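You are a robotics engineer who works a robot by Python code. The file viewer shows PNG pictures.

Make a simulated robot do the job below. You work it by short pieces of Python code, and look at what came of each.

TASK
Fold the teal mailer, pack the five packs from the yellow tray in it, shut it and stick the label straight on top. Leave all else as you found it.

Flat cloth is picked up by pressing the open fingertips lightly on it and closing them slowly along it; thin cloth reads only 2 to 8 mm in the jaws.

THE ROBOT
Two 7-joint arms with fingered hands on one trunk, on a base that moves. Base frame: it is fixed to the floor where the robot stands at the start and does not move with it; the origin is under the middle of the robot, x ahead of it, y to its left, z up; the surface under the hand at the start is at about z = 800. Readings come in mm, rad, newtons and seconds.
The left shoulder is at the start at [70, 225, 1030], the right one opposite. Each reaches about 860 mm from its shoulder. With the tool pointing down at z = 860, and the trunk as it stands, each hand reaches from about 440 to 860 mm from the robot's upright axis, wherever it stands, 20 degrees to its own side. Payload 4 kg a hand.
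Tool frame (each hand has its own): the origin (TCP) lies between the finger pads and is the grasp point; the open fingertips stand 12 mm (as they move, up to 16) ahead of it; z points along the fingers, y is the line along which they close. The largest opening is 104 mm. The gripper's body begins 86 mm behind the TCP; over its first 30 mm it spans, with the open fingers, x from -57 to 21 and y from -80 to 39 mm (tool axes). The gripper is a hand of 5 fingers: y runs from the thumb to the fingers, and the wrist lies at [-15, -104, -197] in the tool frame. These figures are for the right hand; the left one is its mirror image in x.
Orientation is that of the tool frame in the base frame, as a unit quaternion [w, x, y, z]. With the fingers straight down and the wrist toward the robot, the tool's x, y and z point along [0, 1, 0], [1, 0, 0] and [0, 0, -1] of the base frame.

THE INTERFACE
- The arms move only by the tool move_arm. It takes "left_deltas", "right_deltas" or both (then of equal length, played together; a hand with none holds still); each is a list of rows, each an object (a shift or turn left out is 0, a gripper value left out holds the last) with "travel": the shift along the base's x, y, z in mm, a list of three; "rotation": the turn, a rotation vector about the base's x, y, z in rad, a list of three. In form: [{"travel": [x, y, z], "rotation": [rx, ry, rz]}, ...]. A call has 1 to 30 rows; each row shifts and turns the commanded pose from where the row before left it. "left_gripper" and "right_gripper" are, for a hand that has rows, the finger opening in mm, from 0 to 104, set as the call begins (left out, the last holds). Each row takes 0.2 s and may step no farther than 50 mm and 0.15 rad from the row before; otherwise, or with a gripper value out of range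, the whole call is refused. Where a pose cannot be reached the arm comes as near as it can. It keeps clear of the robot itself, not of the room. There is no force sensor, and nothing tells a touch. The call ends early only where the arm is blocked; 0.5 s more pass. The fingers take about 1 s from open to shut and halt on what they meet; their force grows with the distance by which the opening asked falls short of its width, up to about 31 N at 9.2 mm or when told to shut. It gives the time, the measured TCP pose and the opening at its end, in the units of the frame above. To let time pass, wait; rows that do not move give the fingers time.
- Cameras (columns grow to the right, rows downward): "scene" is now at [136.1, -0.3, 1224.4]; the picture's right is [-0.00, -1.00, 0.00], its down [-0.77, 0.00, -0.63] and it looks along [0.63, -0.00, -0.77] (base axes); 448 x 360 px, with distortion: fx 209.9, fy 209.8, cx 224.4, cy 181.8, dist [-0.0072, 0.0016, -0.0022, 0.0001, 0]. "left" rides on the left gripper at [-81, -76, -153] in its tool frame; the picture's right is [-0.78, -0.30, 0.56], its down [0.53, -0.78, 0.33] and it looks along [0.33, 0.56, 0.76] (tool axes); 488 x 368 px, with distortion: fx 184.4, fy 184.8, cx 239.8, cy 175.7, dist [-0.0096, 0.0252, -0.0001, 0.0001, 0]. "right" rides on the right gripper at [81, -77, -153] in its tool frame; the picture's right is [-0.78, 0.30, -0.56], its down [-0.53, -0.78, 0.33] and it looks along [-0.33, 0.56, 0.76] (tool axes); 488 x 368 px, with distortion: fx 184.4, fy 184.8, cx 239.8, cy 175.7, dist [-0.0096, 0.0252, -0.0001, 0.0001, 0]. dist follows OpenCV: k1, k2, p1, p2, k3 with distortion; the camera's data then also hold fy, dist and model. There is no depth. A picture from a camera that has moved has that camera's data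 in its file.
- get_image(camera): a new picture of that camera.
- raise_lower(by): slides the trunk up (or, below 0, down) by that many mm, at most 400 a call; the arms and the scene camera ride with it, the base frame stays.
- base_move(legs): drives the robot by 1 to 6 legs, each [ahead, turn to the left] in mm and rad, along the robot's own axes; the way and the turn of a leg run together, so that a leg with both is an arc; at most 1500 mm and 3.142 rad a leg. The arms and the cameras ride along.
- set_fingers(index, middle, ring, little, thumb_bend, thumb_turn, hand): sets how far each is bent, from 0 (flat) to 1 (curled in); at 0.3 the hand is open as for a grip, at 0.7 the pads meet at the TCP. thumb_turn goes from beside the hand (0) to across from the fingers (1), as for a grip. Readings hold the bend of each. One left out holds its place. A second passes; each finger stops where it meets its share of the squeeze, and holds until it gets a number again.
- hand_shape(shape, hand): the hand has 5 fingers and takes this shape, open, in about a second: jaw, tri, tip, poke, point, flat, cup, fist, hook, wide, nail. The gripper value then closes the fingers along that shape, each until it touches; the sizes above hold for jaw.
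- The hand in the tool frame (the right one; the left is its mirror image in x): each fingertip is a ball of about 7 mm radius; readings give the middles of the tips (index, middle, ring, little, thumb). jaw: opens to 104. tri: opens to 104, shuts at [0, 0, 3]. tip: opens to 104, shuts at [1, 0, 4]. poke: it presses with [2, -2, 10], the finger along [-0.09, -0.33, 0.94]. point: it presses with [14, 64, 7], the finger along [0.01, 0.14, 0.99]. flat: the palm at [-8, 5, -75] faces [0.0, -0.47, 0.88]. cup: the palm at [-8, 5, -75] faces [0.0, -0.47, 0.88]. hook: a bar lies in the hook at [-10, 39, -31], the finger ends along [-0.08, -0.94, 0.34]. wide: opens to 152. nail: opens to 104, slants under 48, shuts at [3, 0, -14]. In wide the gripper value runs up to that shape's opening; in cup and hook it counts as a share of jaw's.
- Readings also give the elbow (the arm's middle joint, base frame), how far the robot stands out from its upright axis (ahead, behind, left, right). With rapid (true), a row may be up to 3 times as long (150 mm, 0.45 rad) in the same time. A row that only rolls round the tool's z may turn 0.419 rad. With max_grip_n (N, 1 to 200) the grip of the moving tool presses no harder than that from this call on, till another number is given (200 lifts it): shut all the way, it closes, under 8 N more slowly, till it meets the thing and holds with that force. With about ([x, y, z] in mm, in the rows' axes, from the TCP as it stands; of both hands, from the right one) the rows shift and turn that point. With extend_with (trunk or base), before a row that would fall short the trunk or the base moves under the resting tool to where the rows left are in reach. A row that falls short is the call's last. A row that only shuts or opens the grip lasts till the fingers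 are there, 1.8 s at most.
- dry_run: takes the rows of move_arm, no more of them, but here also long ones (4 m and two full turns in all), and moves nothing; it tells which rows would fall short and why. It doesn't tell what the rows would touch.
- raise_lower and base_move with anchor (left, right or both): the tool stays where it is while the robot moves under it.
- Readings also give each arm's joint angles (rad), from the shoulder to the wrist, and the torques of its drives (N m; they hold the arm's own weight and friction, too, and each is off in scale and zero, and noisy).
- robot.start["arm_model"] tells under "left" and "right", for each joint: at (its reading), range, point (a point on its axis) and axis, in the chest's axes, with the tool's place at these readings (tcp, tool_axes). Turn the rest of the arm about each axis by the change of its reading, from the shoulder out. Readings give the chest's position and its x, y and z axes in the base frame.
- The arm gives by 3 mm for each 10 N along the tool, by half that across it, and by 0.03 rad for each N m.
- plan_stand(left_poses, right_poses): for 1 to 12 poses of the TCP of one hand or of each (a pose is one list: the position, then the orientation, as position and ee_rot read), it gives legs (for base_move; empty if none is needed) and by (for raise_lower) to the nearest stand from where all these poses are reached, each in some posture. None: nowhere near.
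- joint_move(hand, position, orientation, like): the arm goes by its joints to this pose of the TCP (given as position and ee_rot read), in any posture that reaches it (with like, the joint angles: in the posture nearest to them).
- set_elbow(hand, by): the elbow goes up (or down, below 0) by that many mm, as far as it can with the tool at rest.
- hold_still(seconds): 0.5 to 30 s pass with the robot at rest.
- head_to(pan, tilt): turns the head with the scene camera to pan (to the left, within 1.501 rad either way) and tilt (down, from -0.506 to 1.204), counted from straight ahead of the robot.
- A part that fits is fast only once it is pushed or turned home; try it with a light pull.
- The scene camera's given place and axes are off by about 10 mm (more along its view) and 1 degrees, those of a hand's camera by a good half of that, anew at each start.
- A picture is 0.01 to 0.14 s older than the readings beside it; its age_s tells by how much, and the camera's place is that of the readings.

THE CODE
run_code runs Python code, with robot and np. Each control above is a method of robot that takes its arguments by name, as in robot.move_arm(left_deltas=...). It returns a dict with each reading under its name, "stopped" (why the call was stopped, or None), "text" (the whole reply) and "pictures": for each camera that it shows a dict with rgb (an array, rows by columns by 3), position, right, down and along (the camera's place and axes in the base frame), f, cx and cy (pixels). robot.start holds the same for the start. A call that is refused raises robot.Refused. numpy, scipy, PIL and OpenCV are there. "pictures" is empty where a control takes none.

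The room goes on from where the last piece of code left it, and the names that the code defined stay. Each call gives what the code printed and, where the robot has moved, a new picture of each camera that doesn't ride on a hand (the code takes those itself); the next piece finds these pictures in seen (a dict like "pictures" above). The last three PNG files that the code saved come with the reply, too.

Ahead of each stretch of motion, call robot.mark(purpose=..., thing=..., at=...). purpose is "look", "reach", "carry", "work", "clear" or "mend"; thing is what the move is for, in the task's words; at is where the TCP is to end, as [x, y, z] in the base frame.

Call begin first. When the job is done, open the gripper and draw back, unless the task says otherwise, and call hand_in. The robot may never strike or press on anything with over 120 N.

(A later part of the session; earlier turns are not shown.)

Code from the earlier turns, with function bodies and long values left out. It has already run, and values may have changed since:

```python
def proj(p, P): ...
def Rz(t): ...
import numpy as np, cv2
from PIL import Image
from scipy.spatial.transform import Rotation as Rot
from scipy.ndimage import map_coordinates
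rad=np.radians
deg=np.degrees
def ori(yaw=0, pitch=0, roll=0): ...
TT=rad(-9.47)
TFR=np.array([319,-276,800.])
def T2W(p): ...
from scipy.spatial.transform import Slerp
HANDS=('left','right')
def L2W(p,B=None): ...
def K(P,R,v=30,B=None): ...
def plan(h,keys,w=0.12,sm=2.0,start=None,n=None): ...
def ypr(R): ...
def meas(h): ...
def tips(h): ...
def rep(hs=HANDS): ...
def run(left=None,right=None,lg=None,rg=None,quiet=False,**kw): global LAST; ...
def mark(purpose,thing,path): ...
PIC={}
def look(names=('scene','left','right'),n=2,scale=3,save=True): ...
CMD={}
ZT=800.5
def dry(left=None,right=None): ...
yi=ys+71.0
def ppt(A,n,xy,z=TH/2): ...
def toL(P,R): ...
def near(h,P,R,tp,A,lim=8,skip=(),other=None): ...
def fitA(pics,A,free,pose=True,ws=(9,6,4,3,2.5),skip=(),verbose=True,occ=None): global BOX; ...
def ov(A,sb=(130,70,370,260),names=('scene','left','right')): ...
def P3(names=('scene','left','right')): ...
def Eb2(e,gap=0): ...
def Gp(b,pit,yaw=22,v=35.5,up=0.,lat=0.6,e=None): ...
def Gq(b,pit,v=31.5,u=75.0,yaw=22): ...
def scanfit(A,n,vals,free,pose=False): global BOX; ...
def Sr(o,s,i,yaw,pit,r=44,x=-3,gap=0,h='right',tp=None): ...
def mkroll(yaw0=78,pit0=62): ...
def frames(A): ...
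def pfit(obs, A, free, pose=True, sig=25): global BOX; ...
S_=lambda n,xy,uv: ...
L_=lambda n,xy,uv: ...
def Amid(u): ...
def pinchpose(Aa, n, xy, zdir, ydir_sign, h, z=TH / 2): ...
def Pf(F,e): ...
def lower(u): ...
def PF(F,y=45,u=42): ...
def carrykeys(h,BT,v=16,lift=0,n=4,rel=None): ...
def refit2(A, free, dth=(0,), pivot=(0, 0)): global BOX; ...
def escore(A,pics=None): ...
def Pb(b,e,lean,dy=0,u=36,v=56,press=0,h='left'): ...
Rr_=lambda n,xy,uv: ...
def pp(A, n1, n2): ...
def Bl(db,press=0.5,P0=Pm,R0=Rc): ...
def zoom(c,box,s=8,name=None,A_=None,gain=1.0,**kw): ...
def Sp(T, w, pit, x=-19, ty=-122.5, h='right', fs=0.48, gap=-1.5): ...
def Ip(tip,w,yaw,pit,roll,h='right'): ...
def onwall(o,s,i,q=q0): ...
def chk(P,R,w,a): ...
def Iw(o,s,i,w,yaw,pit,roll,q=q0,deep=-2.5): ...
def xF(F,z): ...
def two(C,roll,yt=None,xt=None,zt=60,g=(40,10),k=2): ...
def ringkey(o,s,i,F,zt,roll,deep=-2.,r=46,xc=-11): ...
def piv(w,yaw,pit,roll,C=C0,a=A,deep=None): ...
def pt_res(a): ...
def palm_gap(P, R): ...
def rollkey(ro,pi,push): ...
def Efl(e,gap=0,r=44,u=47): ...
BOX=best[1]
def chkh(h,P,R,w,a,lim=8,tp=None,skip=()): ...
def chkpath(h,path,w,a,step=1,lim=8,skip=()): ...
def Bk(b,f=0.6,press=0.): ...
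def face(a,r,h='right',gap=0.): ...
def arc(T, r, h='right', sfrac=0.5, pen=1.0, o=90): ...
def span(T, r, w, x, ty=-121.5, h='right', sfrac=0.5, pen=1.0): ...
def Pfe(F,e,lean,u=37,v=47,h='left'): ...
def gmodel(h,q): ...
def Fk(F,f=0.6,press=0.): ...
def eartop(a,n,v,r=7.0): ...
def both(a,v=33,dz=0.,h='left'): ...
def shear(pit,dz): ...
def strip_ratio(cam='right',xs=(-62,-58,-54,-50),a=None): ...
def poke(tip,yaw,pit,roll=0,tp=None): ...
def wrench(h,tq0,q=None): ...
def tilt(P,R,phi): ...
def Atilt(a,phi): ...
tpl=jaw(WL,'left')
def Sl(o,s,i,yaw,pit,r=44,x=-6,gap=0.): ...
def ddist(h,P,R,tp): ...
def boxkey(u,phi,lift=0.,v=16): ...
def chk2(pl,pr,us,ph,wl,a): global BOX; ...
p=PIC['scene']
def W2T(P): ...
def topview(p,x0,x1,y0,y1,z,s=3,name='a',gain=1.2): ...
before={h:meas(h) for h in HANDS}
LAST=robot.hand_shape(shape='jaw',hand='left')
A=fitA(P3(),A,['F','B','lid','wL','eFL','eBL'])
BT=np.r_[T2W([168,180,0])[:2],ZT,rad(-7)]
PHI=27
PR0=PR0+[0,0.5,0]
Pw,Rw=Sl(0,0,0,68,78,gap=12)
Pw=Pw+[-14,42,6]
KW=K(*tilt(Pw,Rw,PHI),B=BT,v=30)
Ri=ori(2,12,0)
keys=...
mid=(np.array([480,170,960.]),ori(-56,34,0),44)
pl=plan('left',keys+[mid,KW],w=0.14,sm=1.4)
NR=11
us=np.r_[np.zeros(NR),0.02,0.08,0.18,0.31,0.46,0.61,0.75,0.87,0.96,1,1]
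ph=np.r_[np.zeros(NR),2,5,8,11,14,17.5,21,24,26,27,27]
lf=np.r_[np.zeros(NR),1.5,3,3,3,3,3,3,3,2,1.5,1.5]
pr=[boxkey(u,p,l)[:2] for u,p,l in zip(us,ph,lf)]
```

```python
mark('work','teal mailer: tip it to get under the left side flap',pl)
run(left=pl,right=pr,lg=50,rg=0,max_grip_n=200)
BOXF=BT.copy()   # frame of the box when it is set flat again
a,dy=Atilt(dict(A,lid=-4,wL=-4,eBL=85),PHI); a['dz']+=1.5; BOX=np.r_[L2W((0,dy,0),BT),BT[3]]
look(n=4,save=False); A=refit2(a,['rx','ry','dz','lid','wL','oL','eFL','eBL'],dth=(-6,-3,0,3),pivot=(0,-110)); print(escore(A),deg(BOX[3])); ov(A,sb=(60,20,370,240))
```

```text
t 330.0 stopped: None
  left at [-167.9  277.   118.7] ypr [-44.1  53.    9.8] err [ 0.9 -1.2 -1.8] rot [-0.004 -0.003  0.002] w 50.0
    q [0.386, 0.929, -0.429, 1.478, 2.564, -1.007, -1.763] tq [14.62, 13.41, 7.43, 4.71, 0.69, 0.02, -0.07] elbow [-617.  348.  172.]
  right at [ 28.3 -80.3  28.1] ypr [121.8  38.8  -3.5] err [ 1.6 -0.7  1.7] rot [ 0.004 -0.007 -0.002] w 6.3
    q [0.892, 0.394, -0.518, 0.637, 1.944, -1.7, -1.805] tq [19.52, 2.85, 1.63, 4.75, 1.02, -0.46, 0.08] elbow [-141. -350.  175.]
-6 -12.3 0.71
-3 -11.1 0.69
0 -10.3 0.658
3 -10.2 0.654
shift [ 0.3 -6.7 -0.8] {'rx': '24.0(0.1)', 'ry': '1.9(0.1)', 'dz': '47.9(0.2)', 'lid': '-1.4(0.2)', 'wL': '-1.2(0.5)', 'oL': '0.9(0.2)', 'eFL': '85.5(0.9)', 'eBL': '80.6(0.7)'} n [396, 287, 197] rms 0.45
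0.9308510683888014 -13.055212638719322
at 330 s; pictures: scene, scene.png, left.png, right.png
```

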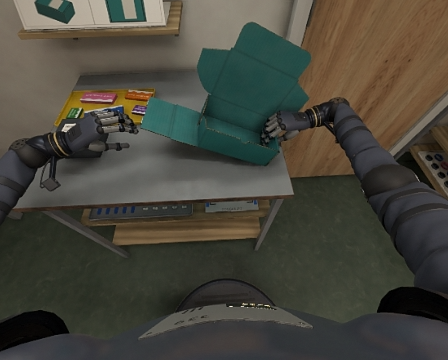

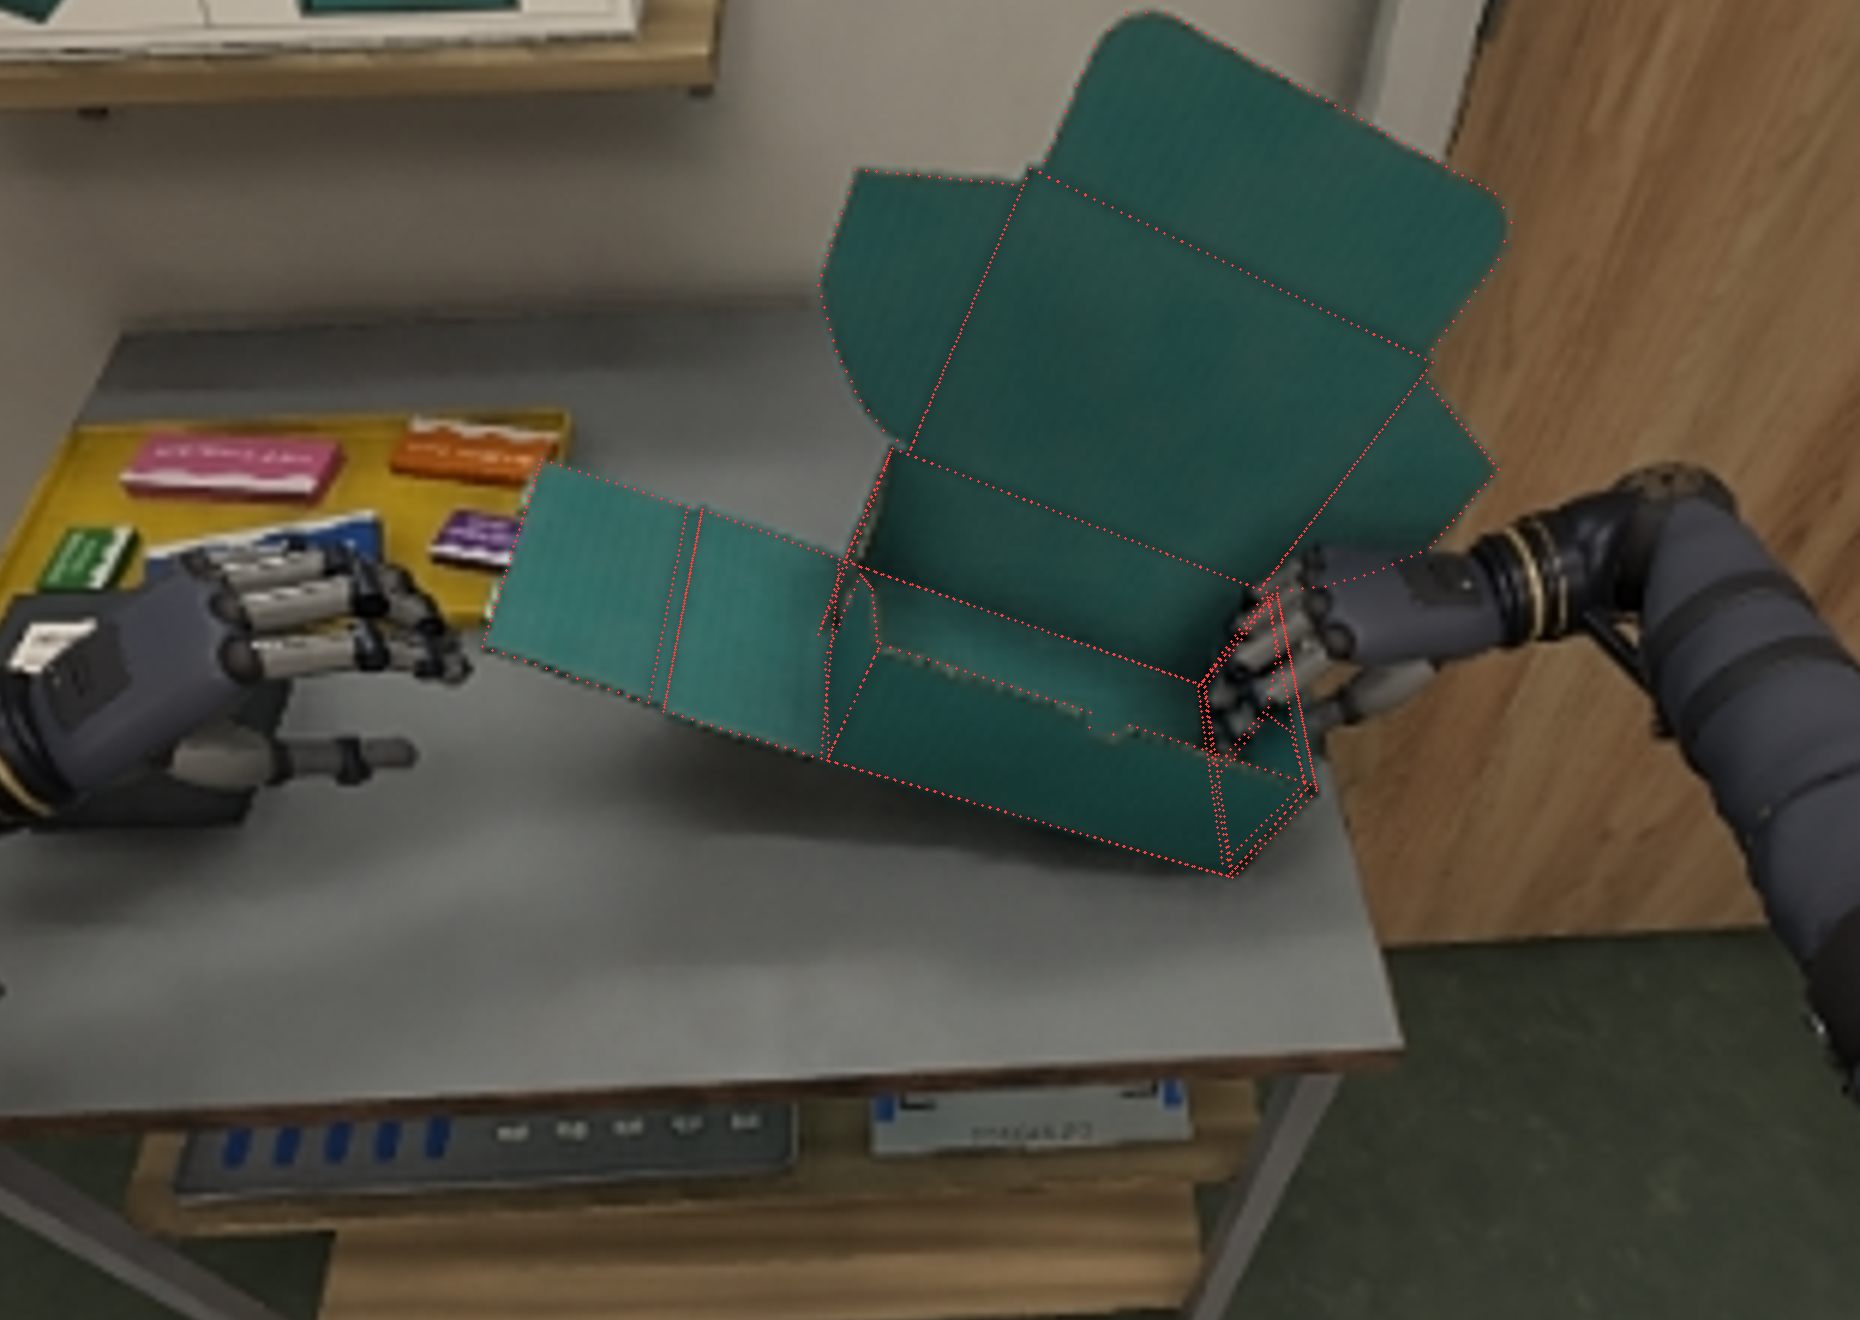

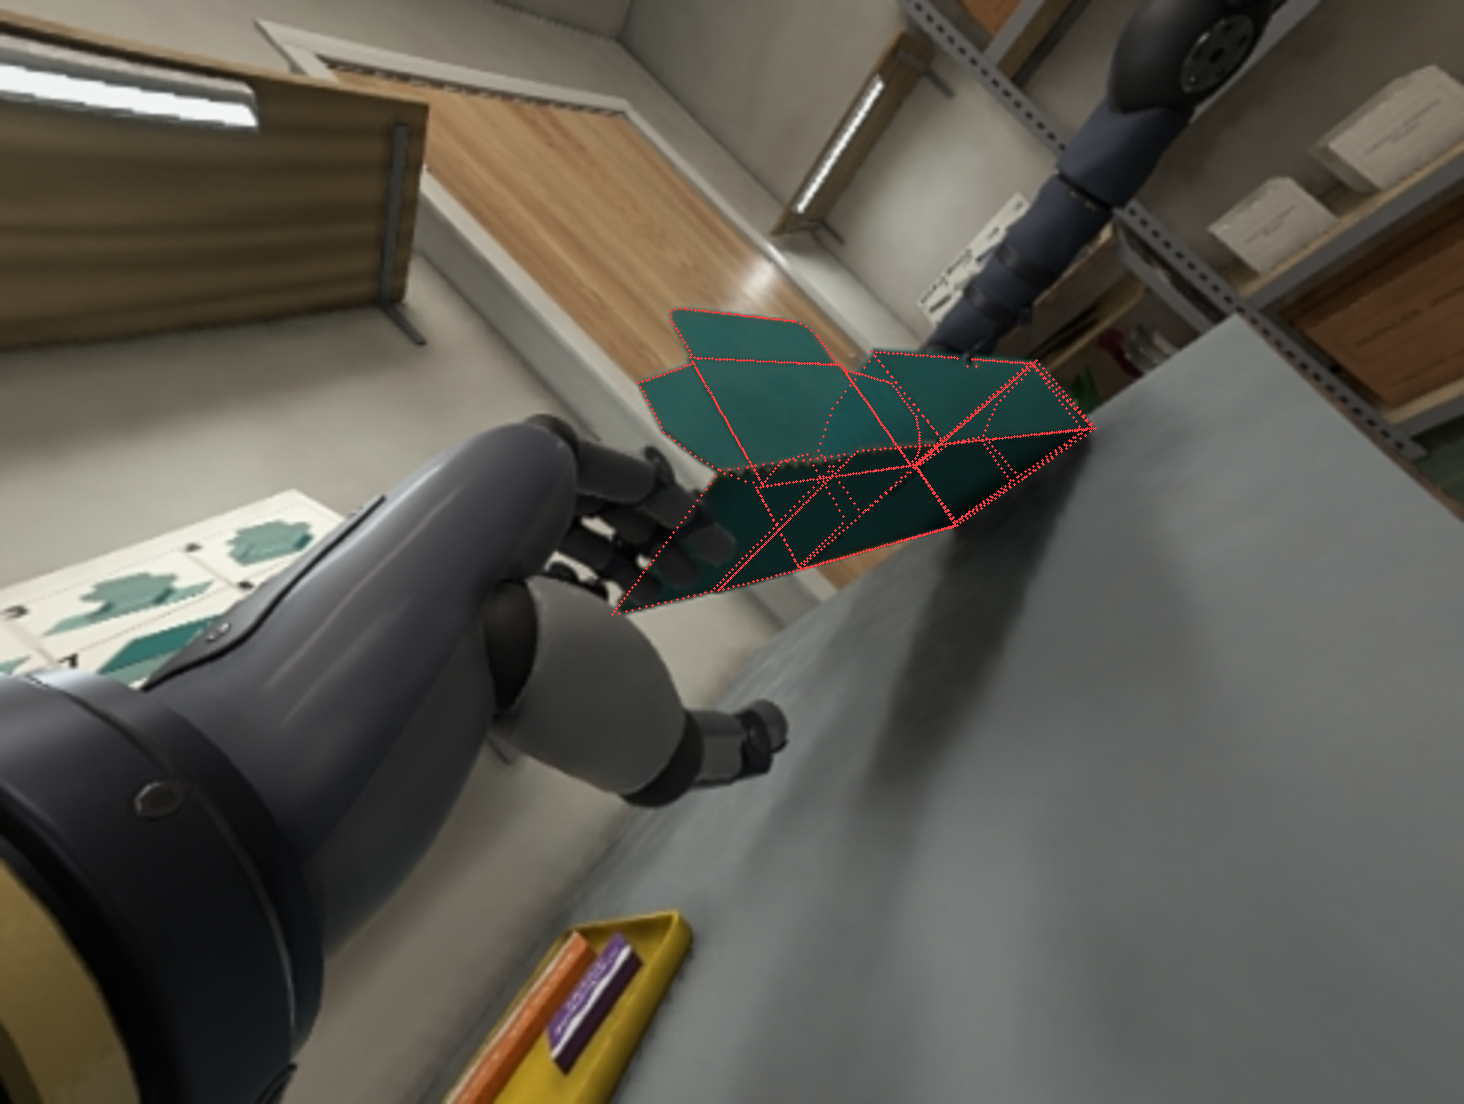

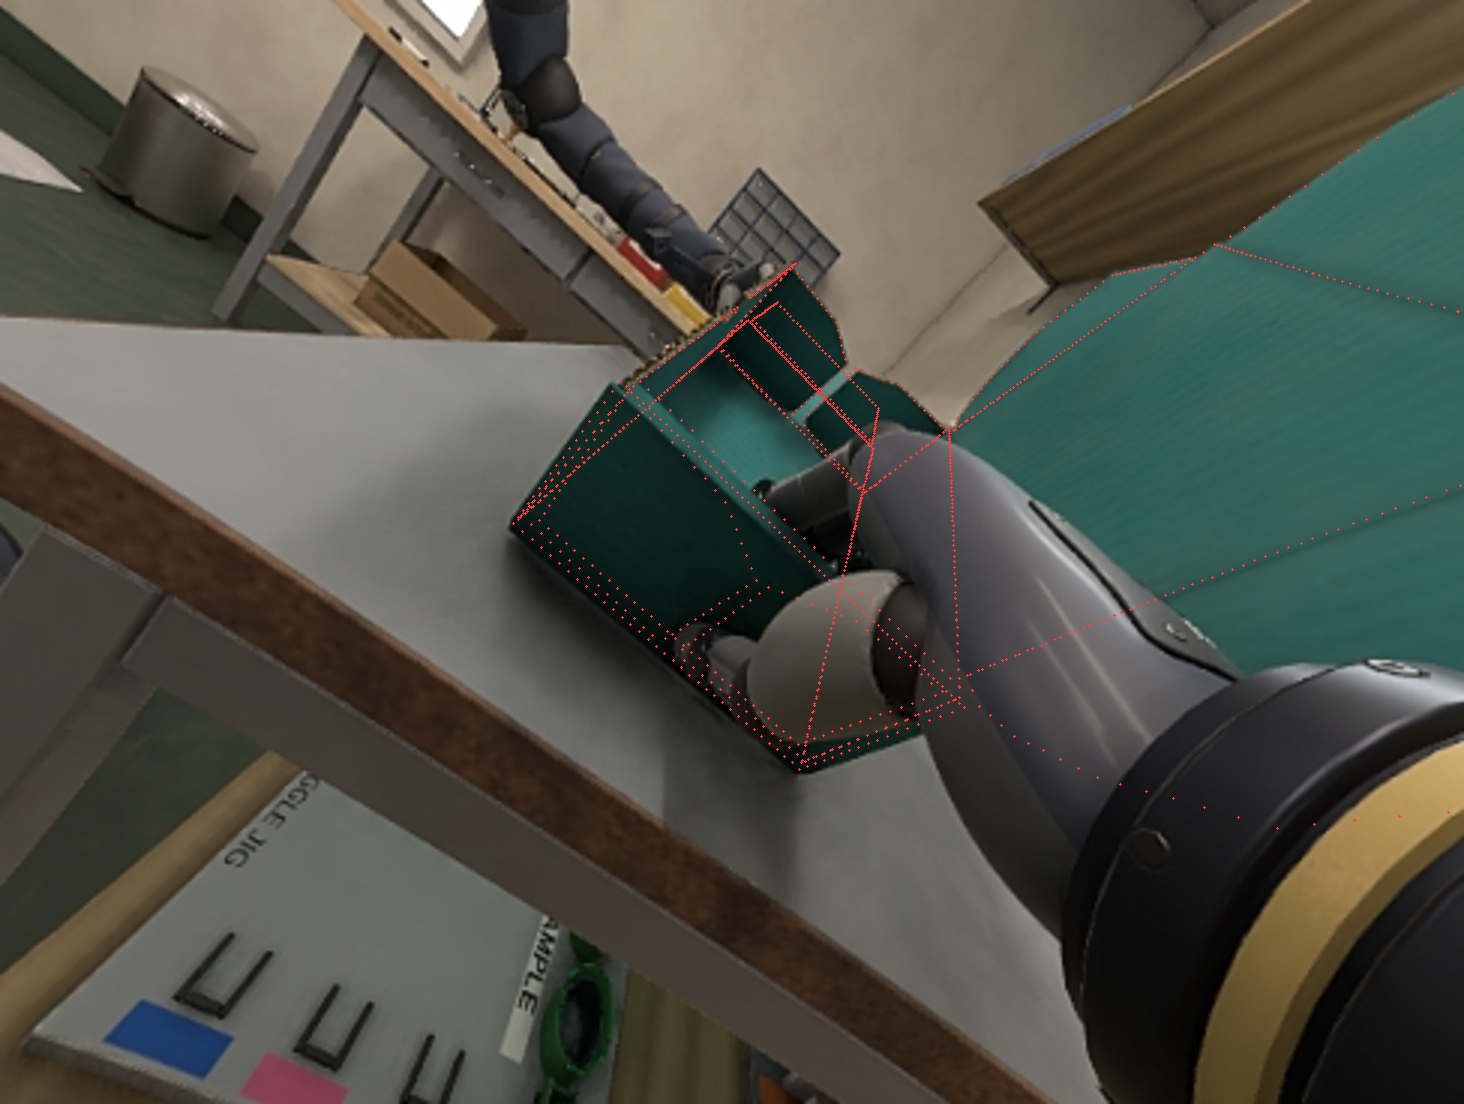

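```python
print(BOX,{k:round(A[k],1) for k in ('rx','ry','dz')})
BF=np.r_[L2W((0,113.75*(1-np.cos(rad(A['rx']))),0)),BOX[3]]; At=dict(A); A=dict(A,rx=0.,ry=0.,dz=0.); BOX=BF.copy()
PRt,RRt=toL(*CMD['right']); print('flat pinch',tilt(PRt,RRt,-27)[0].round(1),ypr(tilt(PRt,RRt,-27)[1]))
PRf,RRf=tilt(PRt,RRt,-26); PRf=PRf+[0,0,-2.]
seq=[(0,0,0,68,76,24,8),(4,0,0,70,75,23.5,0),(22,0,0,74,69,17,0),(40,3,2,78,60,9,0),(54,10,8,82,51,0,0)]
keysL=[];keysR=[]
for o,s,i,yaw,pit,phi,gap in seq:
    P,R=Sl(o,s,i,yaw,pit,gap=gap); a=dict(A,oL=o,sL=s,iL=i); Pw,Rw,_=K(*tilt(P,R,phi))
    print((o,s,i,phi),P.round(),(tpl[0]@R.T+P).round(),[x for x in near('left',P,R,tpl,a,6) if 'TABLE' not in x],ddist('left',Pw,Rw,tpl),'wing',pp(a,'iL','wL')[0])
    keysL.append((Pw,Rw)); u=phi/24; Pq,Rq=tilt(PRt,RRt,-26*(1-u)); keysR.append(K(Pq+[0,0,-2*(1-u)],Rq)[:2])
def timed(h,keys,ts,sm=1.3):
    # keys at given row numbers, smoothed
    Ps=np.array([CMD[h][0]]+[k[0] for k in keys]); sl=Slerp([0]+list(ts),Rot.from_matrix(np.array([CMD[h][1]]+[k[1] for k in keys]))); T=np.r_[0,ts]; out=[]
    for i in range(1,int(np.ceil(ts[-1]+sm-0.01))+1):
        tt=np.clip(np.linspace(i-sm,i,9),0,T[-1]); out.append((np.array([np.interp(tt,T,Ps[:,k]).mean() for k in range(3)]),sl(tt).mean().as_matrix()))
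    return out
ts=[3,4.5,7,9.5,12.5]; pl=timed('left',keysL,ts); pr=timed('right',keysR,ts)
Pl,Rl=tilt(*toL(*CMD['left']),-24); print('now',Pl.round(),ypr(Rl),(tpl[0]@Rl.T+Pl).round())
for P,R in pl[:5]:
    Pl,Rl=tilt(*toL(P,R),-24); print(Pl.round(),[x for x in near('left',Pl,Rl,tpl,A,20) if 'TABLE' not in x],ddist('left',P,R,tpl))
dry(pl,pr)
```

```text
[ 522.796 -139.929  800.5     -0.228] {'rx': 24.0, 'ry': 1.9, 'dz': 47.9}
flat pinch [   3.6 -112.8   29.2] [102.1  12.5   2.7]
(0, 0, 0, 24) [ -5. 249. -74.] [ -6. 237. -44.] [] disp~wrist -20 low~tip4 46 wing 106.7
(4, 0, 0, 23.5) [ -4. 252. -54.] [ -6. 239. -25.] ['iL~pip1 0'] disp~wrist -1 low~tip4 62 wing 102.0
(22, 0, 0, 17) [ -4. 253.  -3.] [ -6. 237.  25.] ['iL~pip0 0'] disp~wrist 7 low~tip4 70 wing 79.5
(40, 3, 2, 9) [ -4. 236.  47.] [ -6. 216.  73.] ['iL~mid1 0'] disp~wrist 9 low~tip4 67 wing 54.5
(54, 10, 8, 0) [ -3. 205.  83.] [ -6. 182. 105.] ['iL~dip1 -0'] disp~wrist -9 low~tip4 49 wing 12.7
now [-59. 292. -49.] [-62.5  74.2  -1.1] [-58. 279. -19.]
[-52. 286. -52.] ['iL~dip0 13'] disp~cuff 37 low~tip4 81
[-34. 273. -60.] ['iL~mid0 12'] disp~wrist 15 low~tip4 68
[-16. 259. -68.] ['iL~pip0 10'] disp~wrist -9 low~tip4 54
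[ -5. 251. -69.] ['iL~pip1 6'] disp~wrist -14 low~tip4 50
[ -4. 251. -60.] ['iL~pip1 -2'] disp~wrist -4 low~tip4 59
dry 14 rows: every row is in reach
at 330 s; pictures: scene
```

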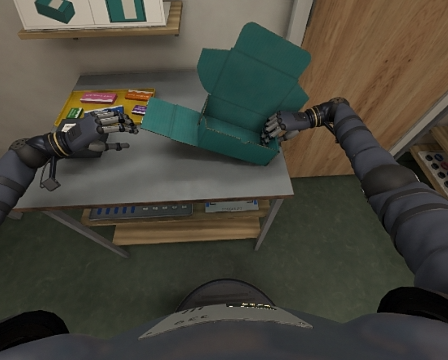

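```python
DISP=(np.array([133,600,0.]),np.array([285,722,82.]))
seq=[(0,0,0,62,71,24,6,54,-32),(4,0,0,62,70,23.5,0,54,-30),(22,0,0,64,63,17,0,52,-26),(40,3,2,68,54,9,0,49,-20),(56,11,9,74,44,0,0,46,-14)]
keysL=[];keysR=[]
for o,s,i,yaw,pit,phi,gap,r_,x_ in seq:
    P,R=Sl(o,s,i,yaw,pit,r=r_,x=x_,gap=gap); a=dict(A,oL=o,sL=s,iL=i); Pw,Rw,_=K(*tilt(P,R,phi))
    # where the flap's edge meets the index, in the tool frame
    E=ppt(a,'iL',(x_,yi)); print((o,s,i,phi),P.round(),(tpl[0]@R.T+P).round(),'edge in tool',((E-P)@R).round(),[x for x in near('left',P,R,tpl,a,6) if 'TABLE' not in x],ddist('left',Pw,Rw,tpl),'wing',pp(a,'iL','wL')[0])
    keysL.append((Pw,Rw)); u=phi/24; Pq,Rq=tilt(PRt,RRt,-26*(1-u)); keysR.append(K(Pq+[0,0,-2*(1-u)],Rq)[:2])
ts=[2.5,3.7,6.2,8.7,11.7]; pl=timed('left',keysL,ts); pr=timed('right',keysR,ts)
for k,(P,R) in enumerate(pl):
    Pl,Rl=tilt(*toL(P,R),-24); print(Pl.round(),[x for x in near('left',Pl,Rl,tpl,A,20) if 'TABLE' not in x] if k<4 else '',ddist('left',P,R,tpl))
dry(pl,pr)
```

```text
(0, 0, 0, 24) [-33. 262. -69.] [-32. 247. -40.] edge in tool [  2.  66. -24.] ['iL~pip0 5'] disp~cuff 29 low~tip4 57 wing 106.7
(4, 0, 0, 23.5) [-31. 264. -51.] [-30. 249. -22.] edge in tool [  1.  59. -20.] ['iL~pip0 0'] disp~cuff 43 low~tip4 71 wing 102.0
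(22, 0, 0, 17) [-28. 263.   2.] [-26. 244.  28.] edge in tool [ -2.  55. -17.] ['iL~mid0 0'] disp~wrist 51 low~tip4 79 wing 79.5
(40, 3, 2, 9) [-22. 244.  51.] [-20. 221.  75.] edge in tool [ -5.  53. -15.] ['iL~mid0 0'] disp~wrist 47 low~tip4 74 wing 54.5
(56, 11, 9, 0) [-15. 204.  91.] [-14. 178. 110.] edge in tool [ -7.  54. -13.] ['iL~dip0 -0'] disp~wrist 35 low~tip4 59 wing 6.3
[-55. 287. -52.] ['iL~dip0 13'] disp~cuff 51 low~tip4 82
[-45. 276. -60.] ['iL~mid0 11'] disp~cuff 43 low~tip4 70
[-36. 265. -65.] ['iL~pip0 6'] disp~cuff 33 low~tip4 61
[-32. 263. -59.] ['iL~pip0 -1'] disp~cuff 39 low~tip4 66
[-31. 263. -52.]  disp~cuff 46 low~tip4 73
[-29. 261. -48.]  disp~wrist 49 low~tip4 76
[-28. 259. -45.]  disp~wrist 51 low~tip4 78
[-26. 253. -44.]  disp~wrist 49 low~tip4 77
[-23. 247. -43.]  disp~wrist 47 low~tip4 75
[-21. 238. -44.]  disp~wrist 44 low~tip4 71
[-18. 228. -45.]  disp~wrist 40 low~tip4 66
[-16. 218. -46.]  disp~wrist 36 low~tip4 61
[-15. 214. -46.]  disp~wrist 35 low~tip4 59
dry 13 rows: every row is in reach
at 330 s; pictures: scene
```

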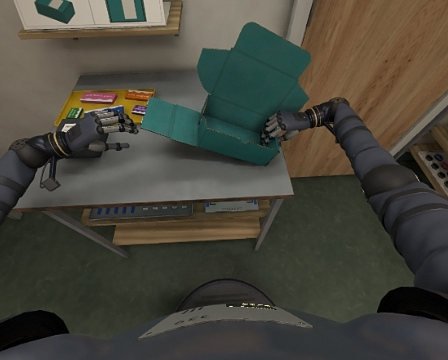

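```python
mark('work','teal mailer: raise the left side wall',pl); run(left=pl,right=pr)
look(n=4,save=False); A=refit2(dict(A,oL=52,sL=14,iL=12,eBL=86,eFL=87),['rx','dz','oL','sL','iL','F','B'],dth=(-3,0,3),pivot=(0,-110)); print(escore(A),deg(BOX[3])); ov(A,sb=(60,20,370,240))
```

```text
t 333.0 stopped: None
  left at [-15.5 203.9  87.7] ypr [-73.8  44.   -0.3] err [-0.3 -0.4 -3.1] rot [-0.002  0.004  0.003] w 50.4
    q [0.695, 0.7, -0.634, 1.239, 2.283, -1.141, -1.477] tq [20.07, 7.95, 7.0, 5.64, 0.84, 0.24, -0.06] elbow [-369.  446.  167.]
  right at [   5.5 -113.6   29.6] ypr [101.9  13.5   2.3] err [ 1.8 -0.2  2.4] rot [ 0.002 -0.003 -0.004] w 6.3
    q [0.941, 0.438, -0.691, 0.958, 1.672, -1.576, -1.429] tq [19.35, 0.95, 2.64, 4.4, 0.97, -0.07, -0.07] elbow [-241. -331.  187.]
-3 -16.1 0.345
0 -9.8 0.335
3 -7.8 0.339
shift [0.3 0.3 1.2] {'rx': '1.0(0.2)', 'dz': '0.7(0.3)', 'oL': '75.5(1.9)', 'sL': '-7.4(10.8)', 'iL': '-12.6(10.4)', 'F': '79.9(0.7)', 'B': '93.6(0.2)'} n [199, 68, 65] rms 0.68
0.4048988682601223 -14.872664335581725
at 333 s; pictures: scene, scene.png, left.png, right.png
```

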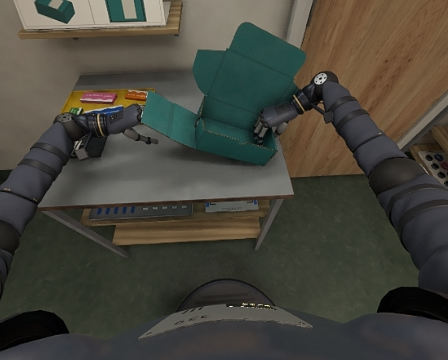

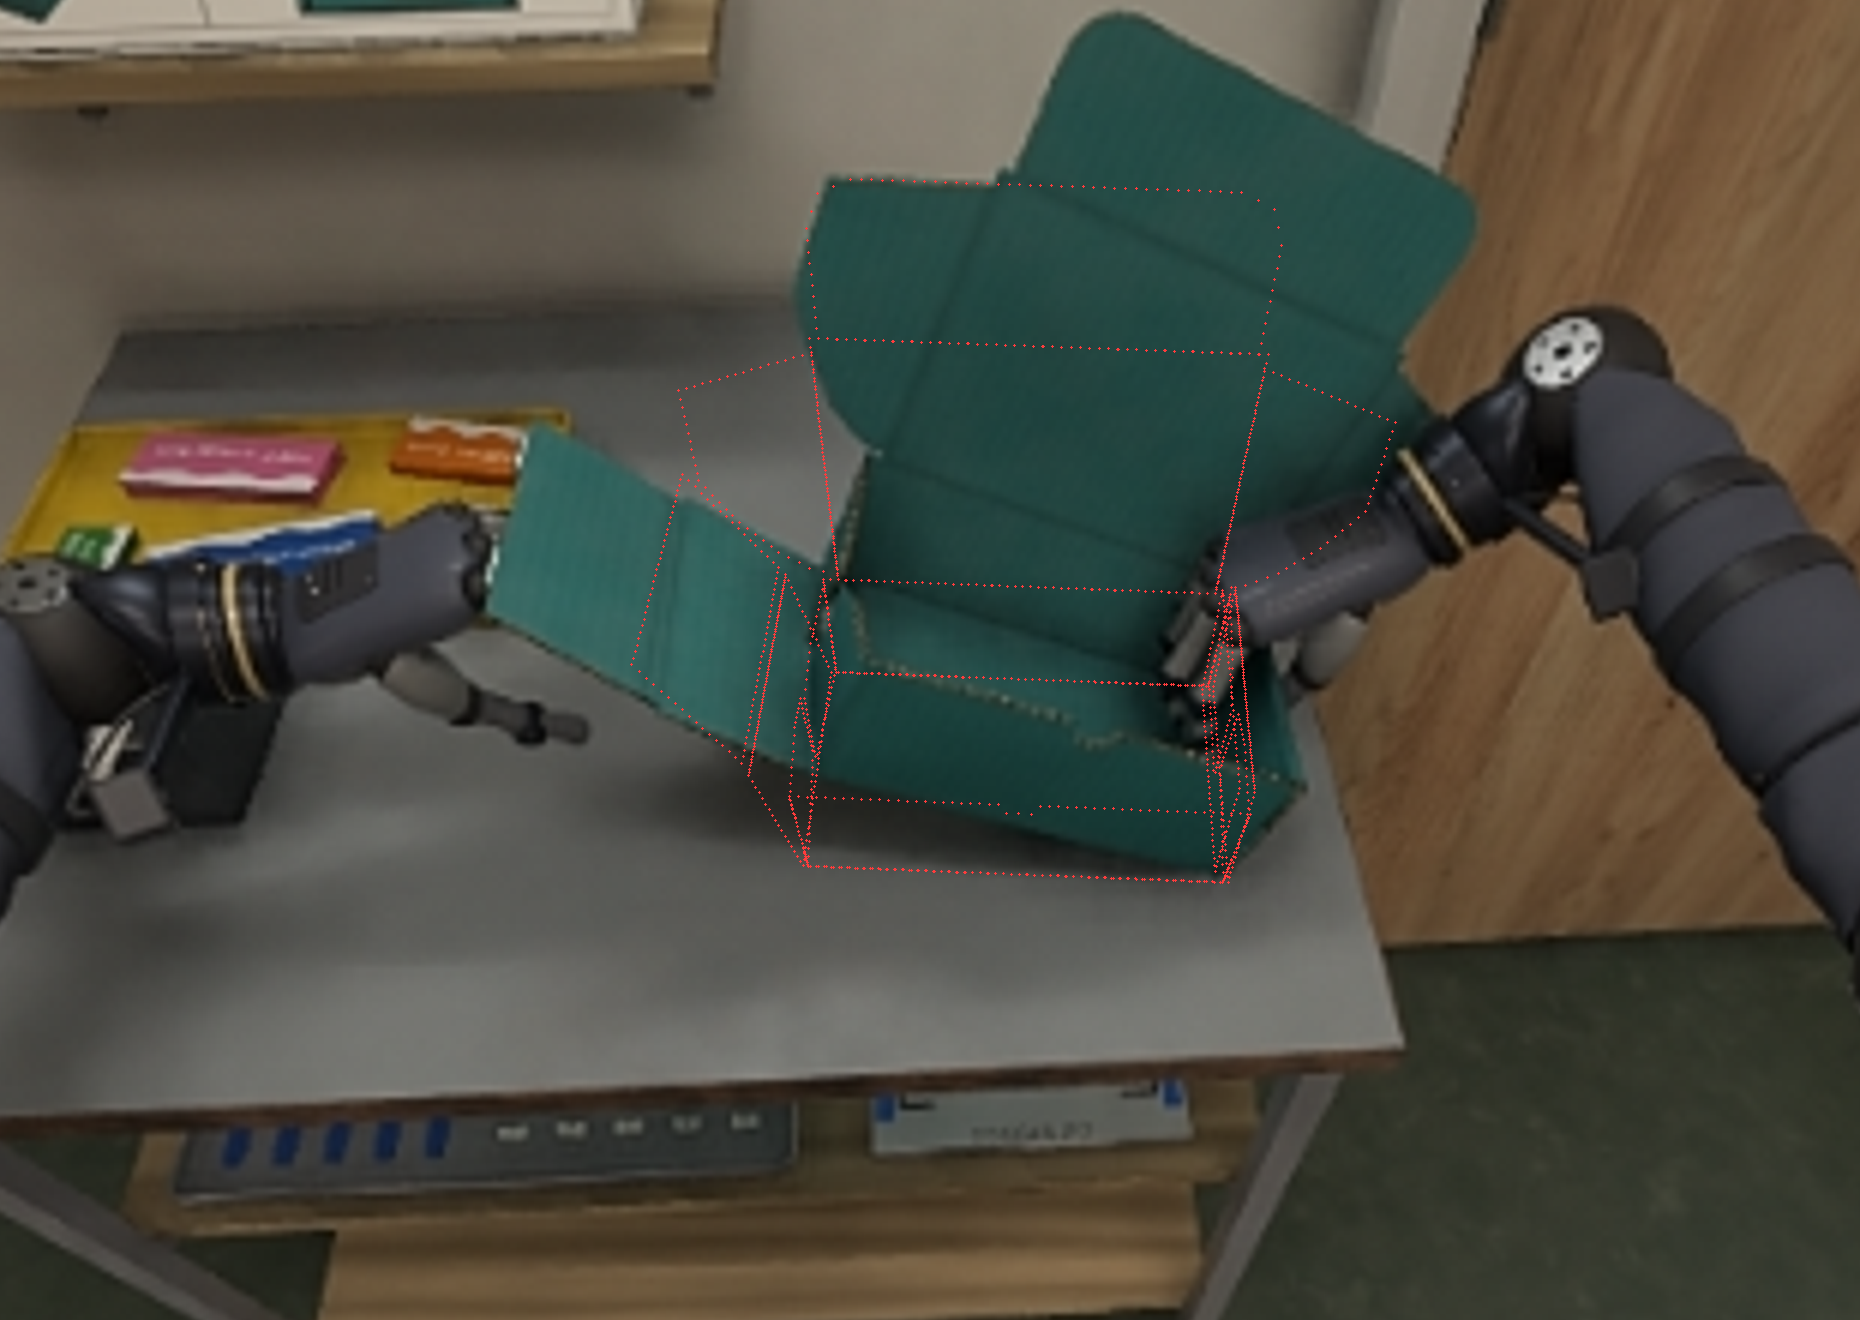

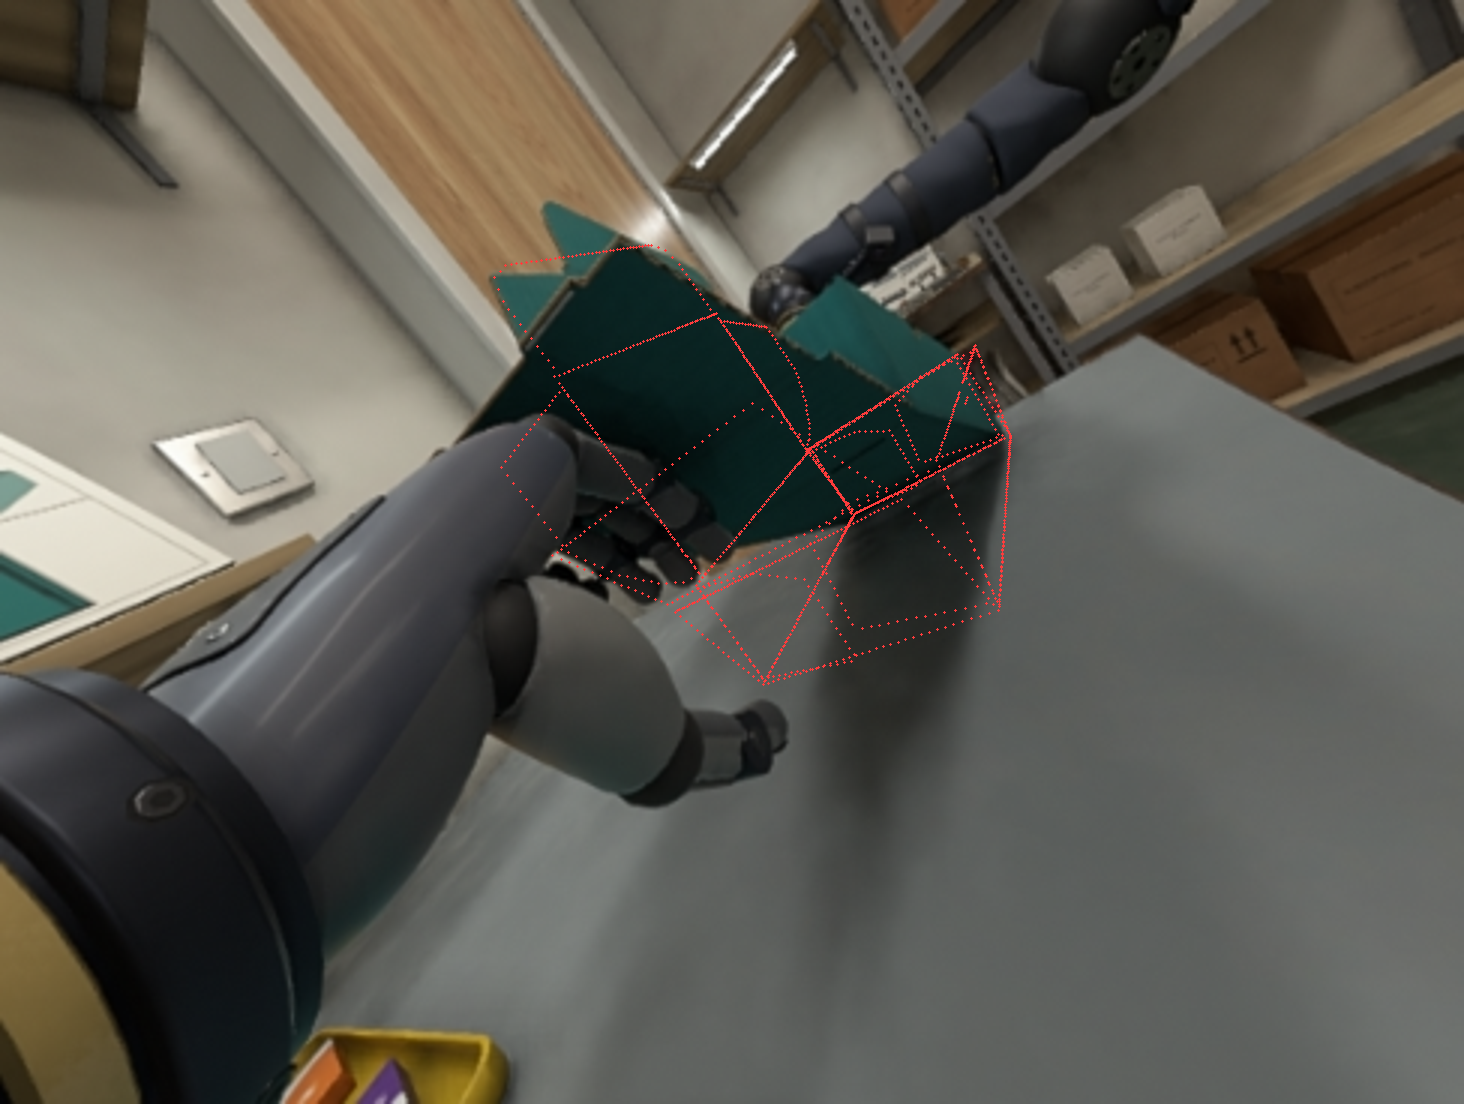

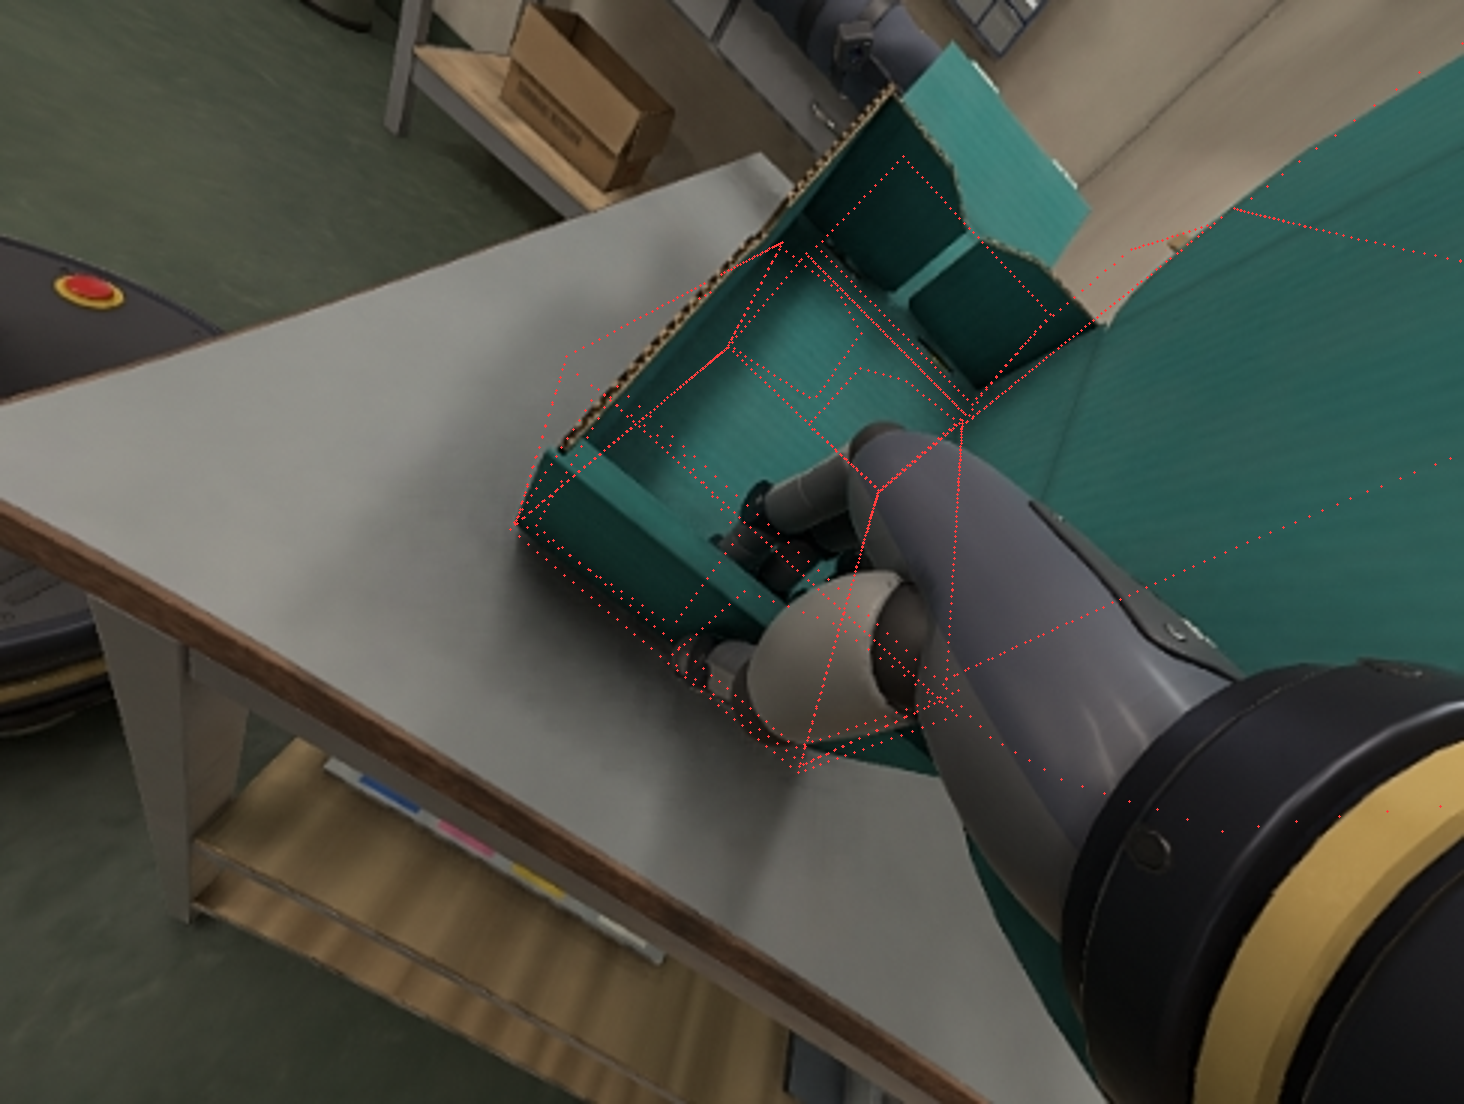

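```python
a,dy=Atilt(dict(At,oL=12,sL=1,iL=1,ry=0),21); BOX=np.r_[L2W((0,dy,0),BF),BF[3]]
A=refit2(a,['rx','ry','dz','oL','sL','iL','F','B','eFL','eBL'],dth=(-3,0,3),pivot=(0,-110)); A=fitA(P3(),A,['rx','ry','dz','oL','sL','iL','F','B','eFL','eBL','lid']); print(escore(A),BOX,deg(BOX[3])); ov(A,sb=(60,20,370,240),names=('scene',))
print(tips('right').round(1),tips('left').round(1)); print(near('left',*toL(*meas('left')),LAST['left_fingertips'],A,8))
zoom('right',(250,10,380,140),9,name='a',gain=1.6); zoom('scene',(175,90,225,160),16,name='b',gain=1.6)
```

```text
-3 -12.4 0.652
0 -12.1 0.648
3 -9.1 0.575
shift [-3.2  4.3  2. ] {'rx': '24.3(0.1)', 'ry': '1.2(0.1)', 'dz': '46.8(0.2)', 'oL': '12.3(0.7)', 'sL': '-0.9(8.3)', 'iL': '7.4(8.4)', 'F': '91.6(0.2)', 'B': '90.3(0.1)', 'eFL': '85.1(0.7)', 'eBL': '85.8(0.7)'} n [371, 214, 254] rms 0.5
shift [-0.2  0.   0.1] {'rx': '24.3(0.1)', 'ry': '1.4(0.1)', 'dz': '46.9(0.2)', 'oL': '12.9(0.7)', 'sL': '-4.2(8.1)', 'iL': '9.7(8.3)', 'F': '91.8(0.2)', 'B': '89.5(0.4)', 'eFL': '85.3(0.7)', 'eBL': '86.0(0.7)', 'lid': '0.1(0.6)'} n [373, 205, 250] rms 0.48
0.8968128695178192 [ 521.921 -131.146  800.5     -0.181] -10.35315501725663
[[  -6.3 -104.3   30.3]
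 [  11.7 -102.4   28.4]
 [  29.7 -102.7   31.1]
 [  44.5 -101.    42.3]
 [   3.8 -120.    24.9]] [[ -2.7 178.6 107.1]
 [ 13.4 182.5 106.8]
 [ 29.  188.5 109.2]
 [ 42.3 199.  120. ]
 [ -8.4 226.6  62.8]]
['iL~pip1 4']
at 333 s; pictures: scene.png, a.png, b.png
```

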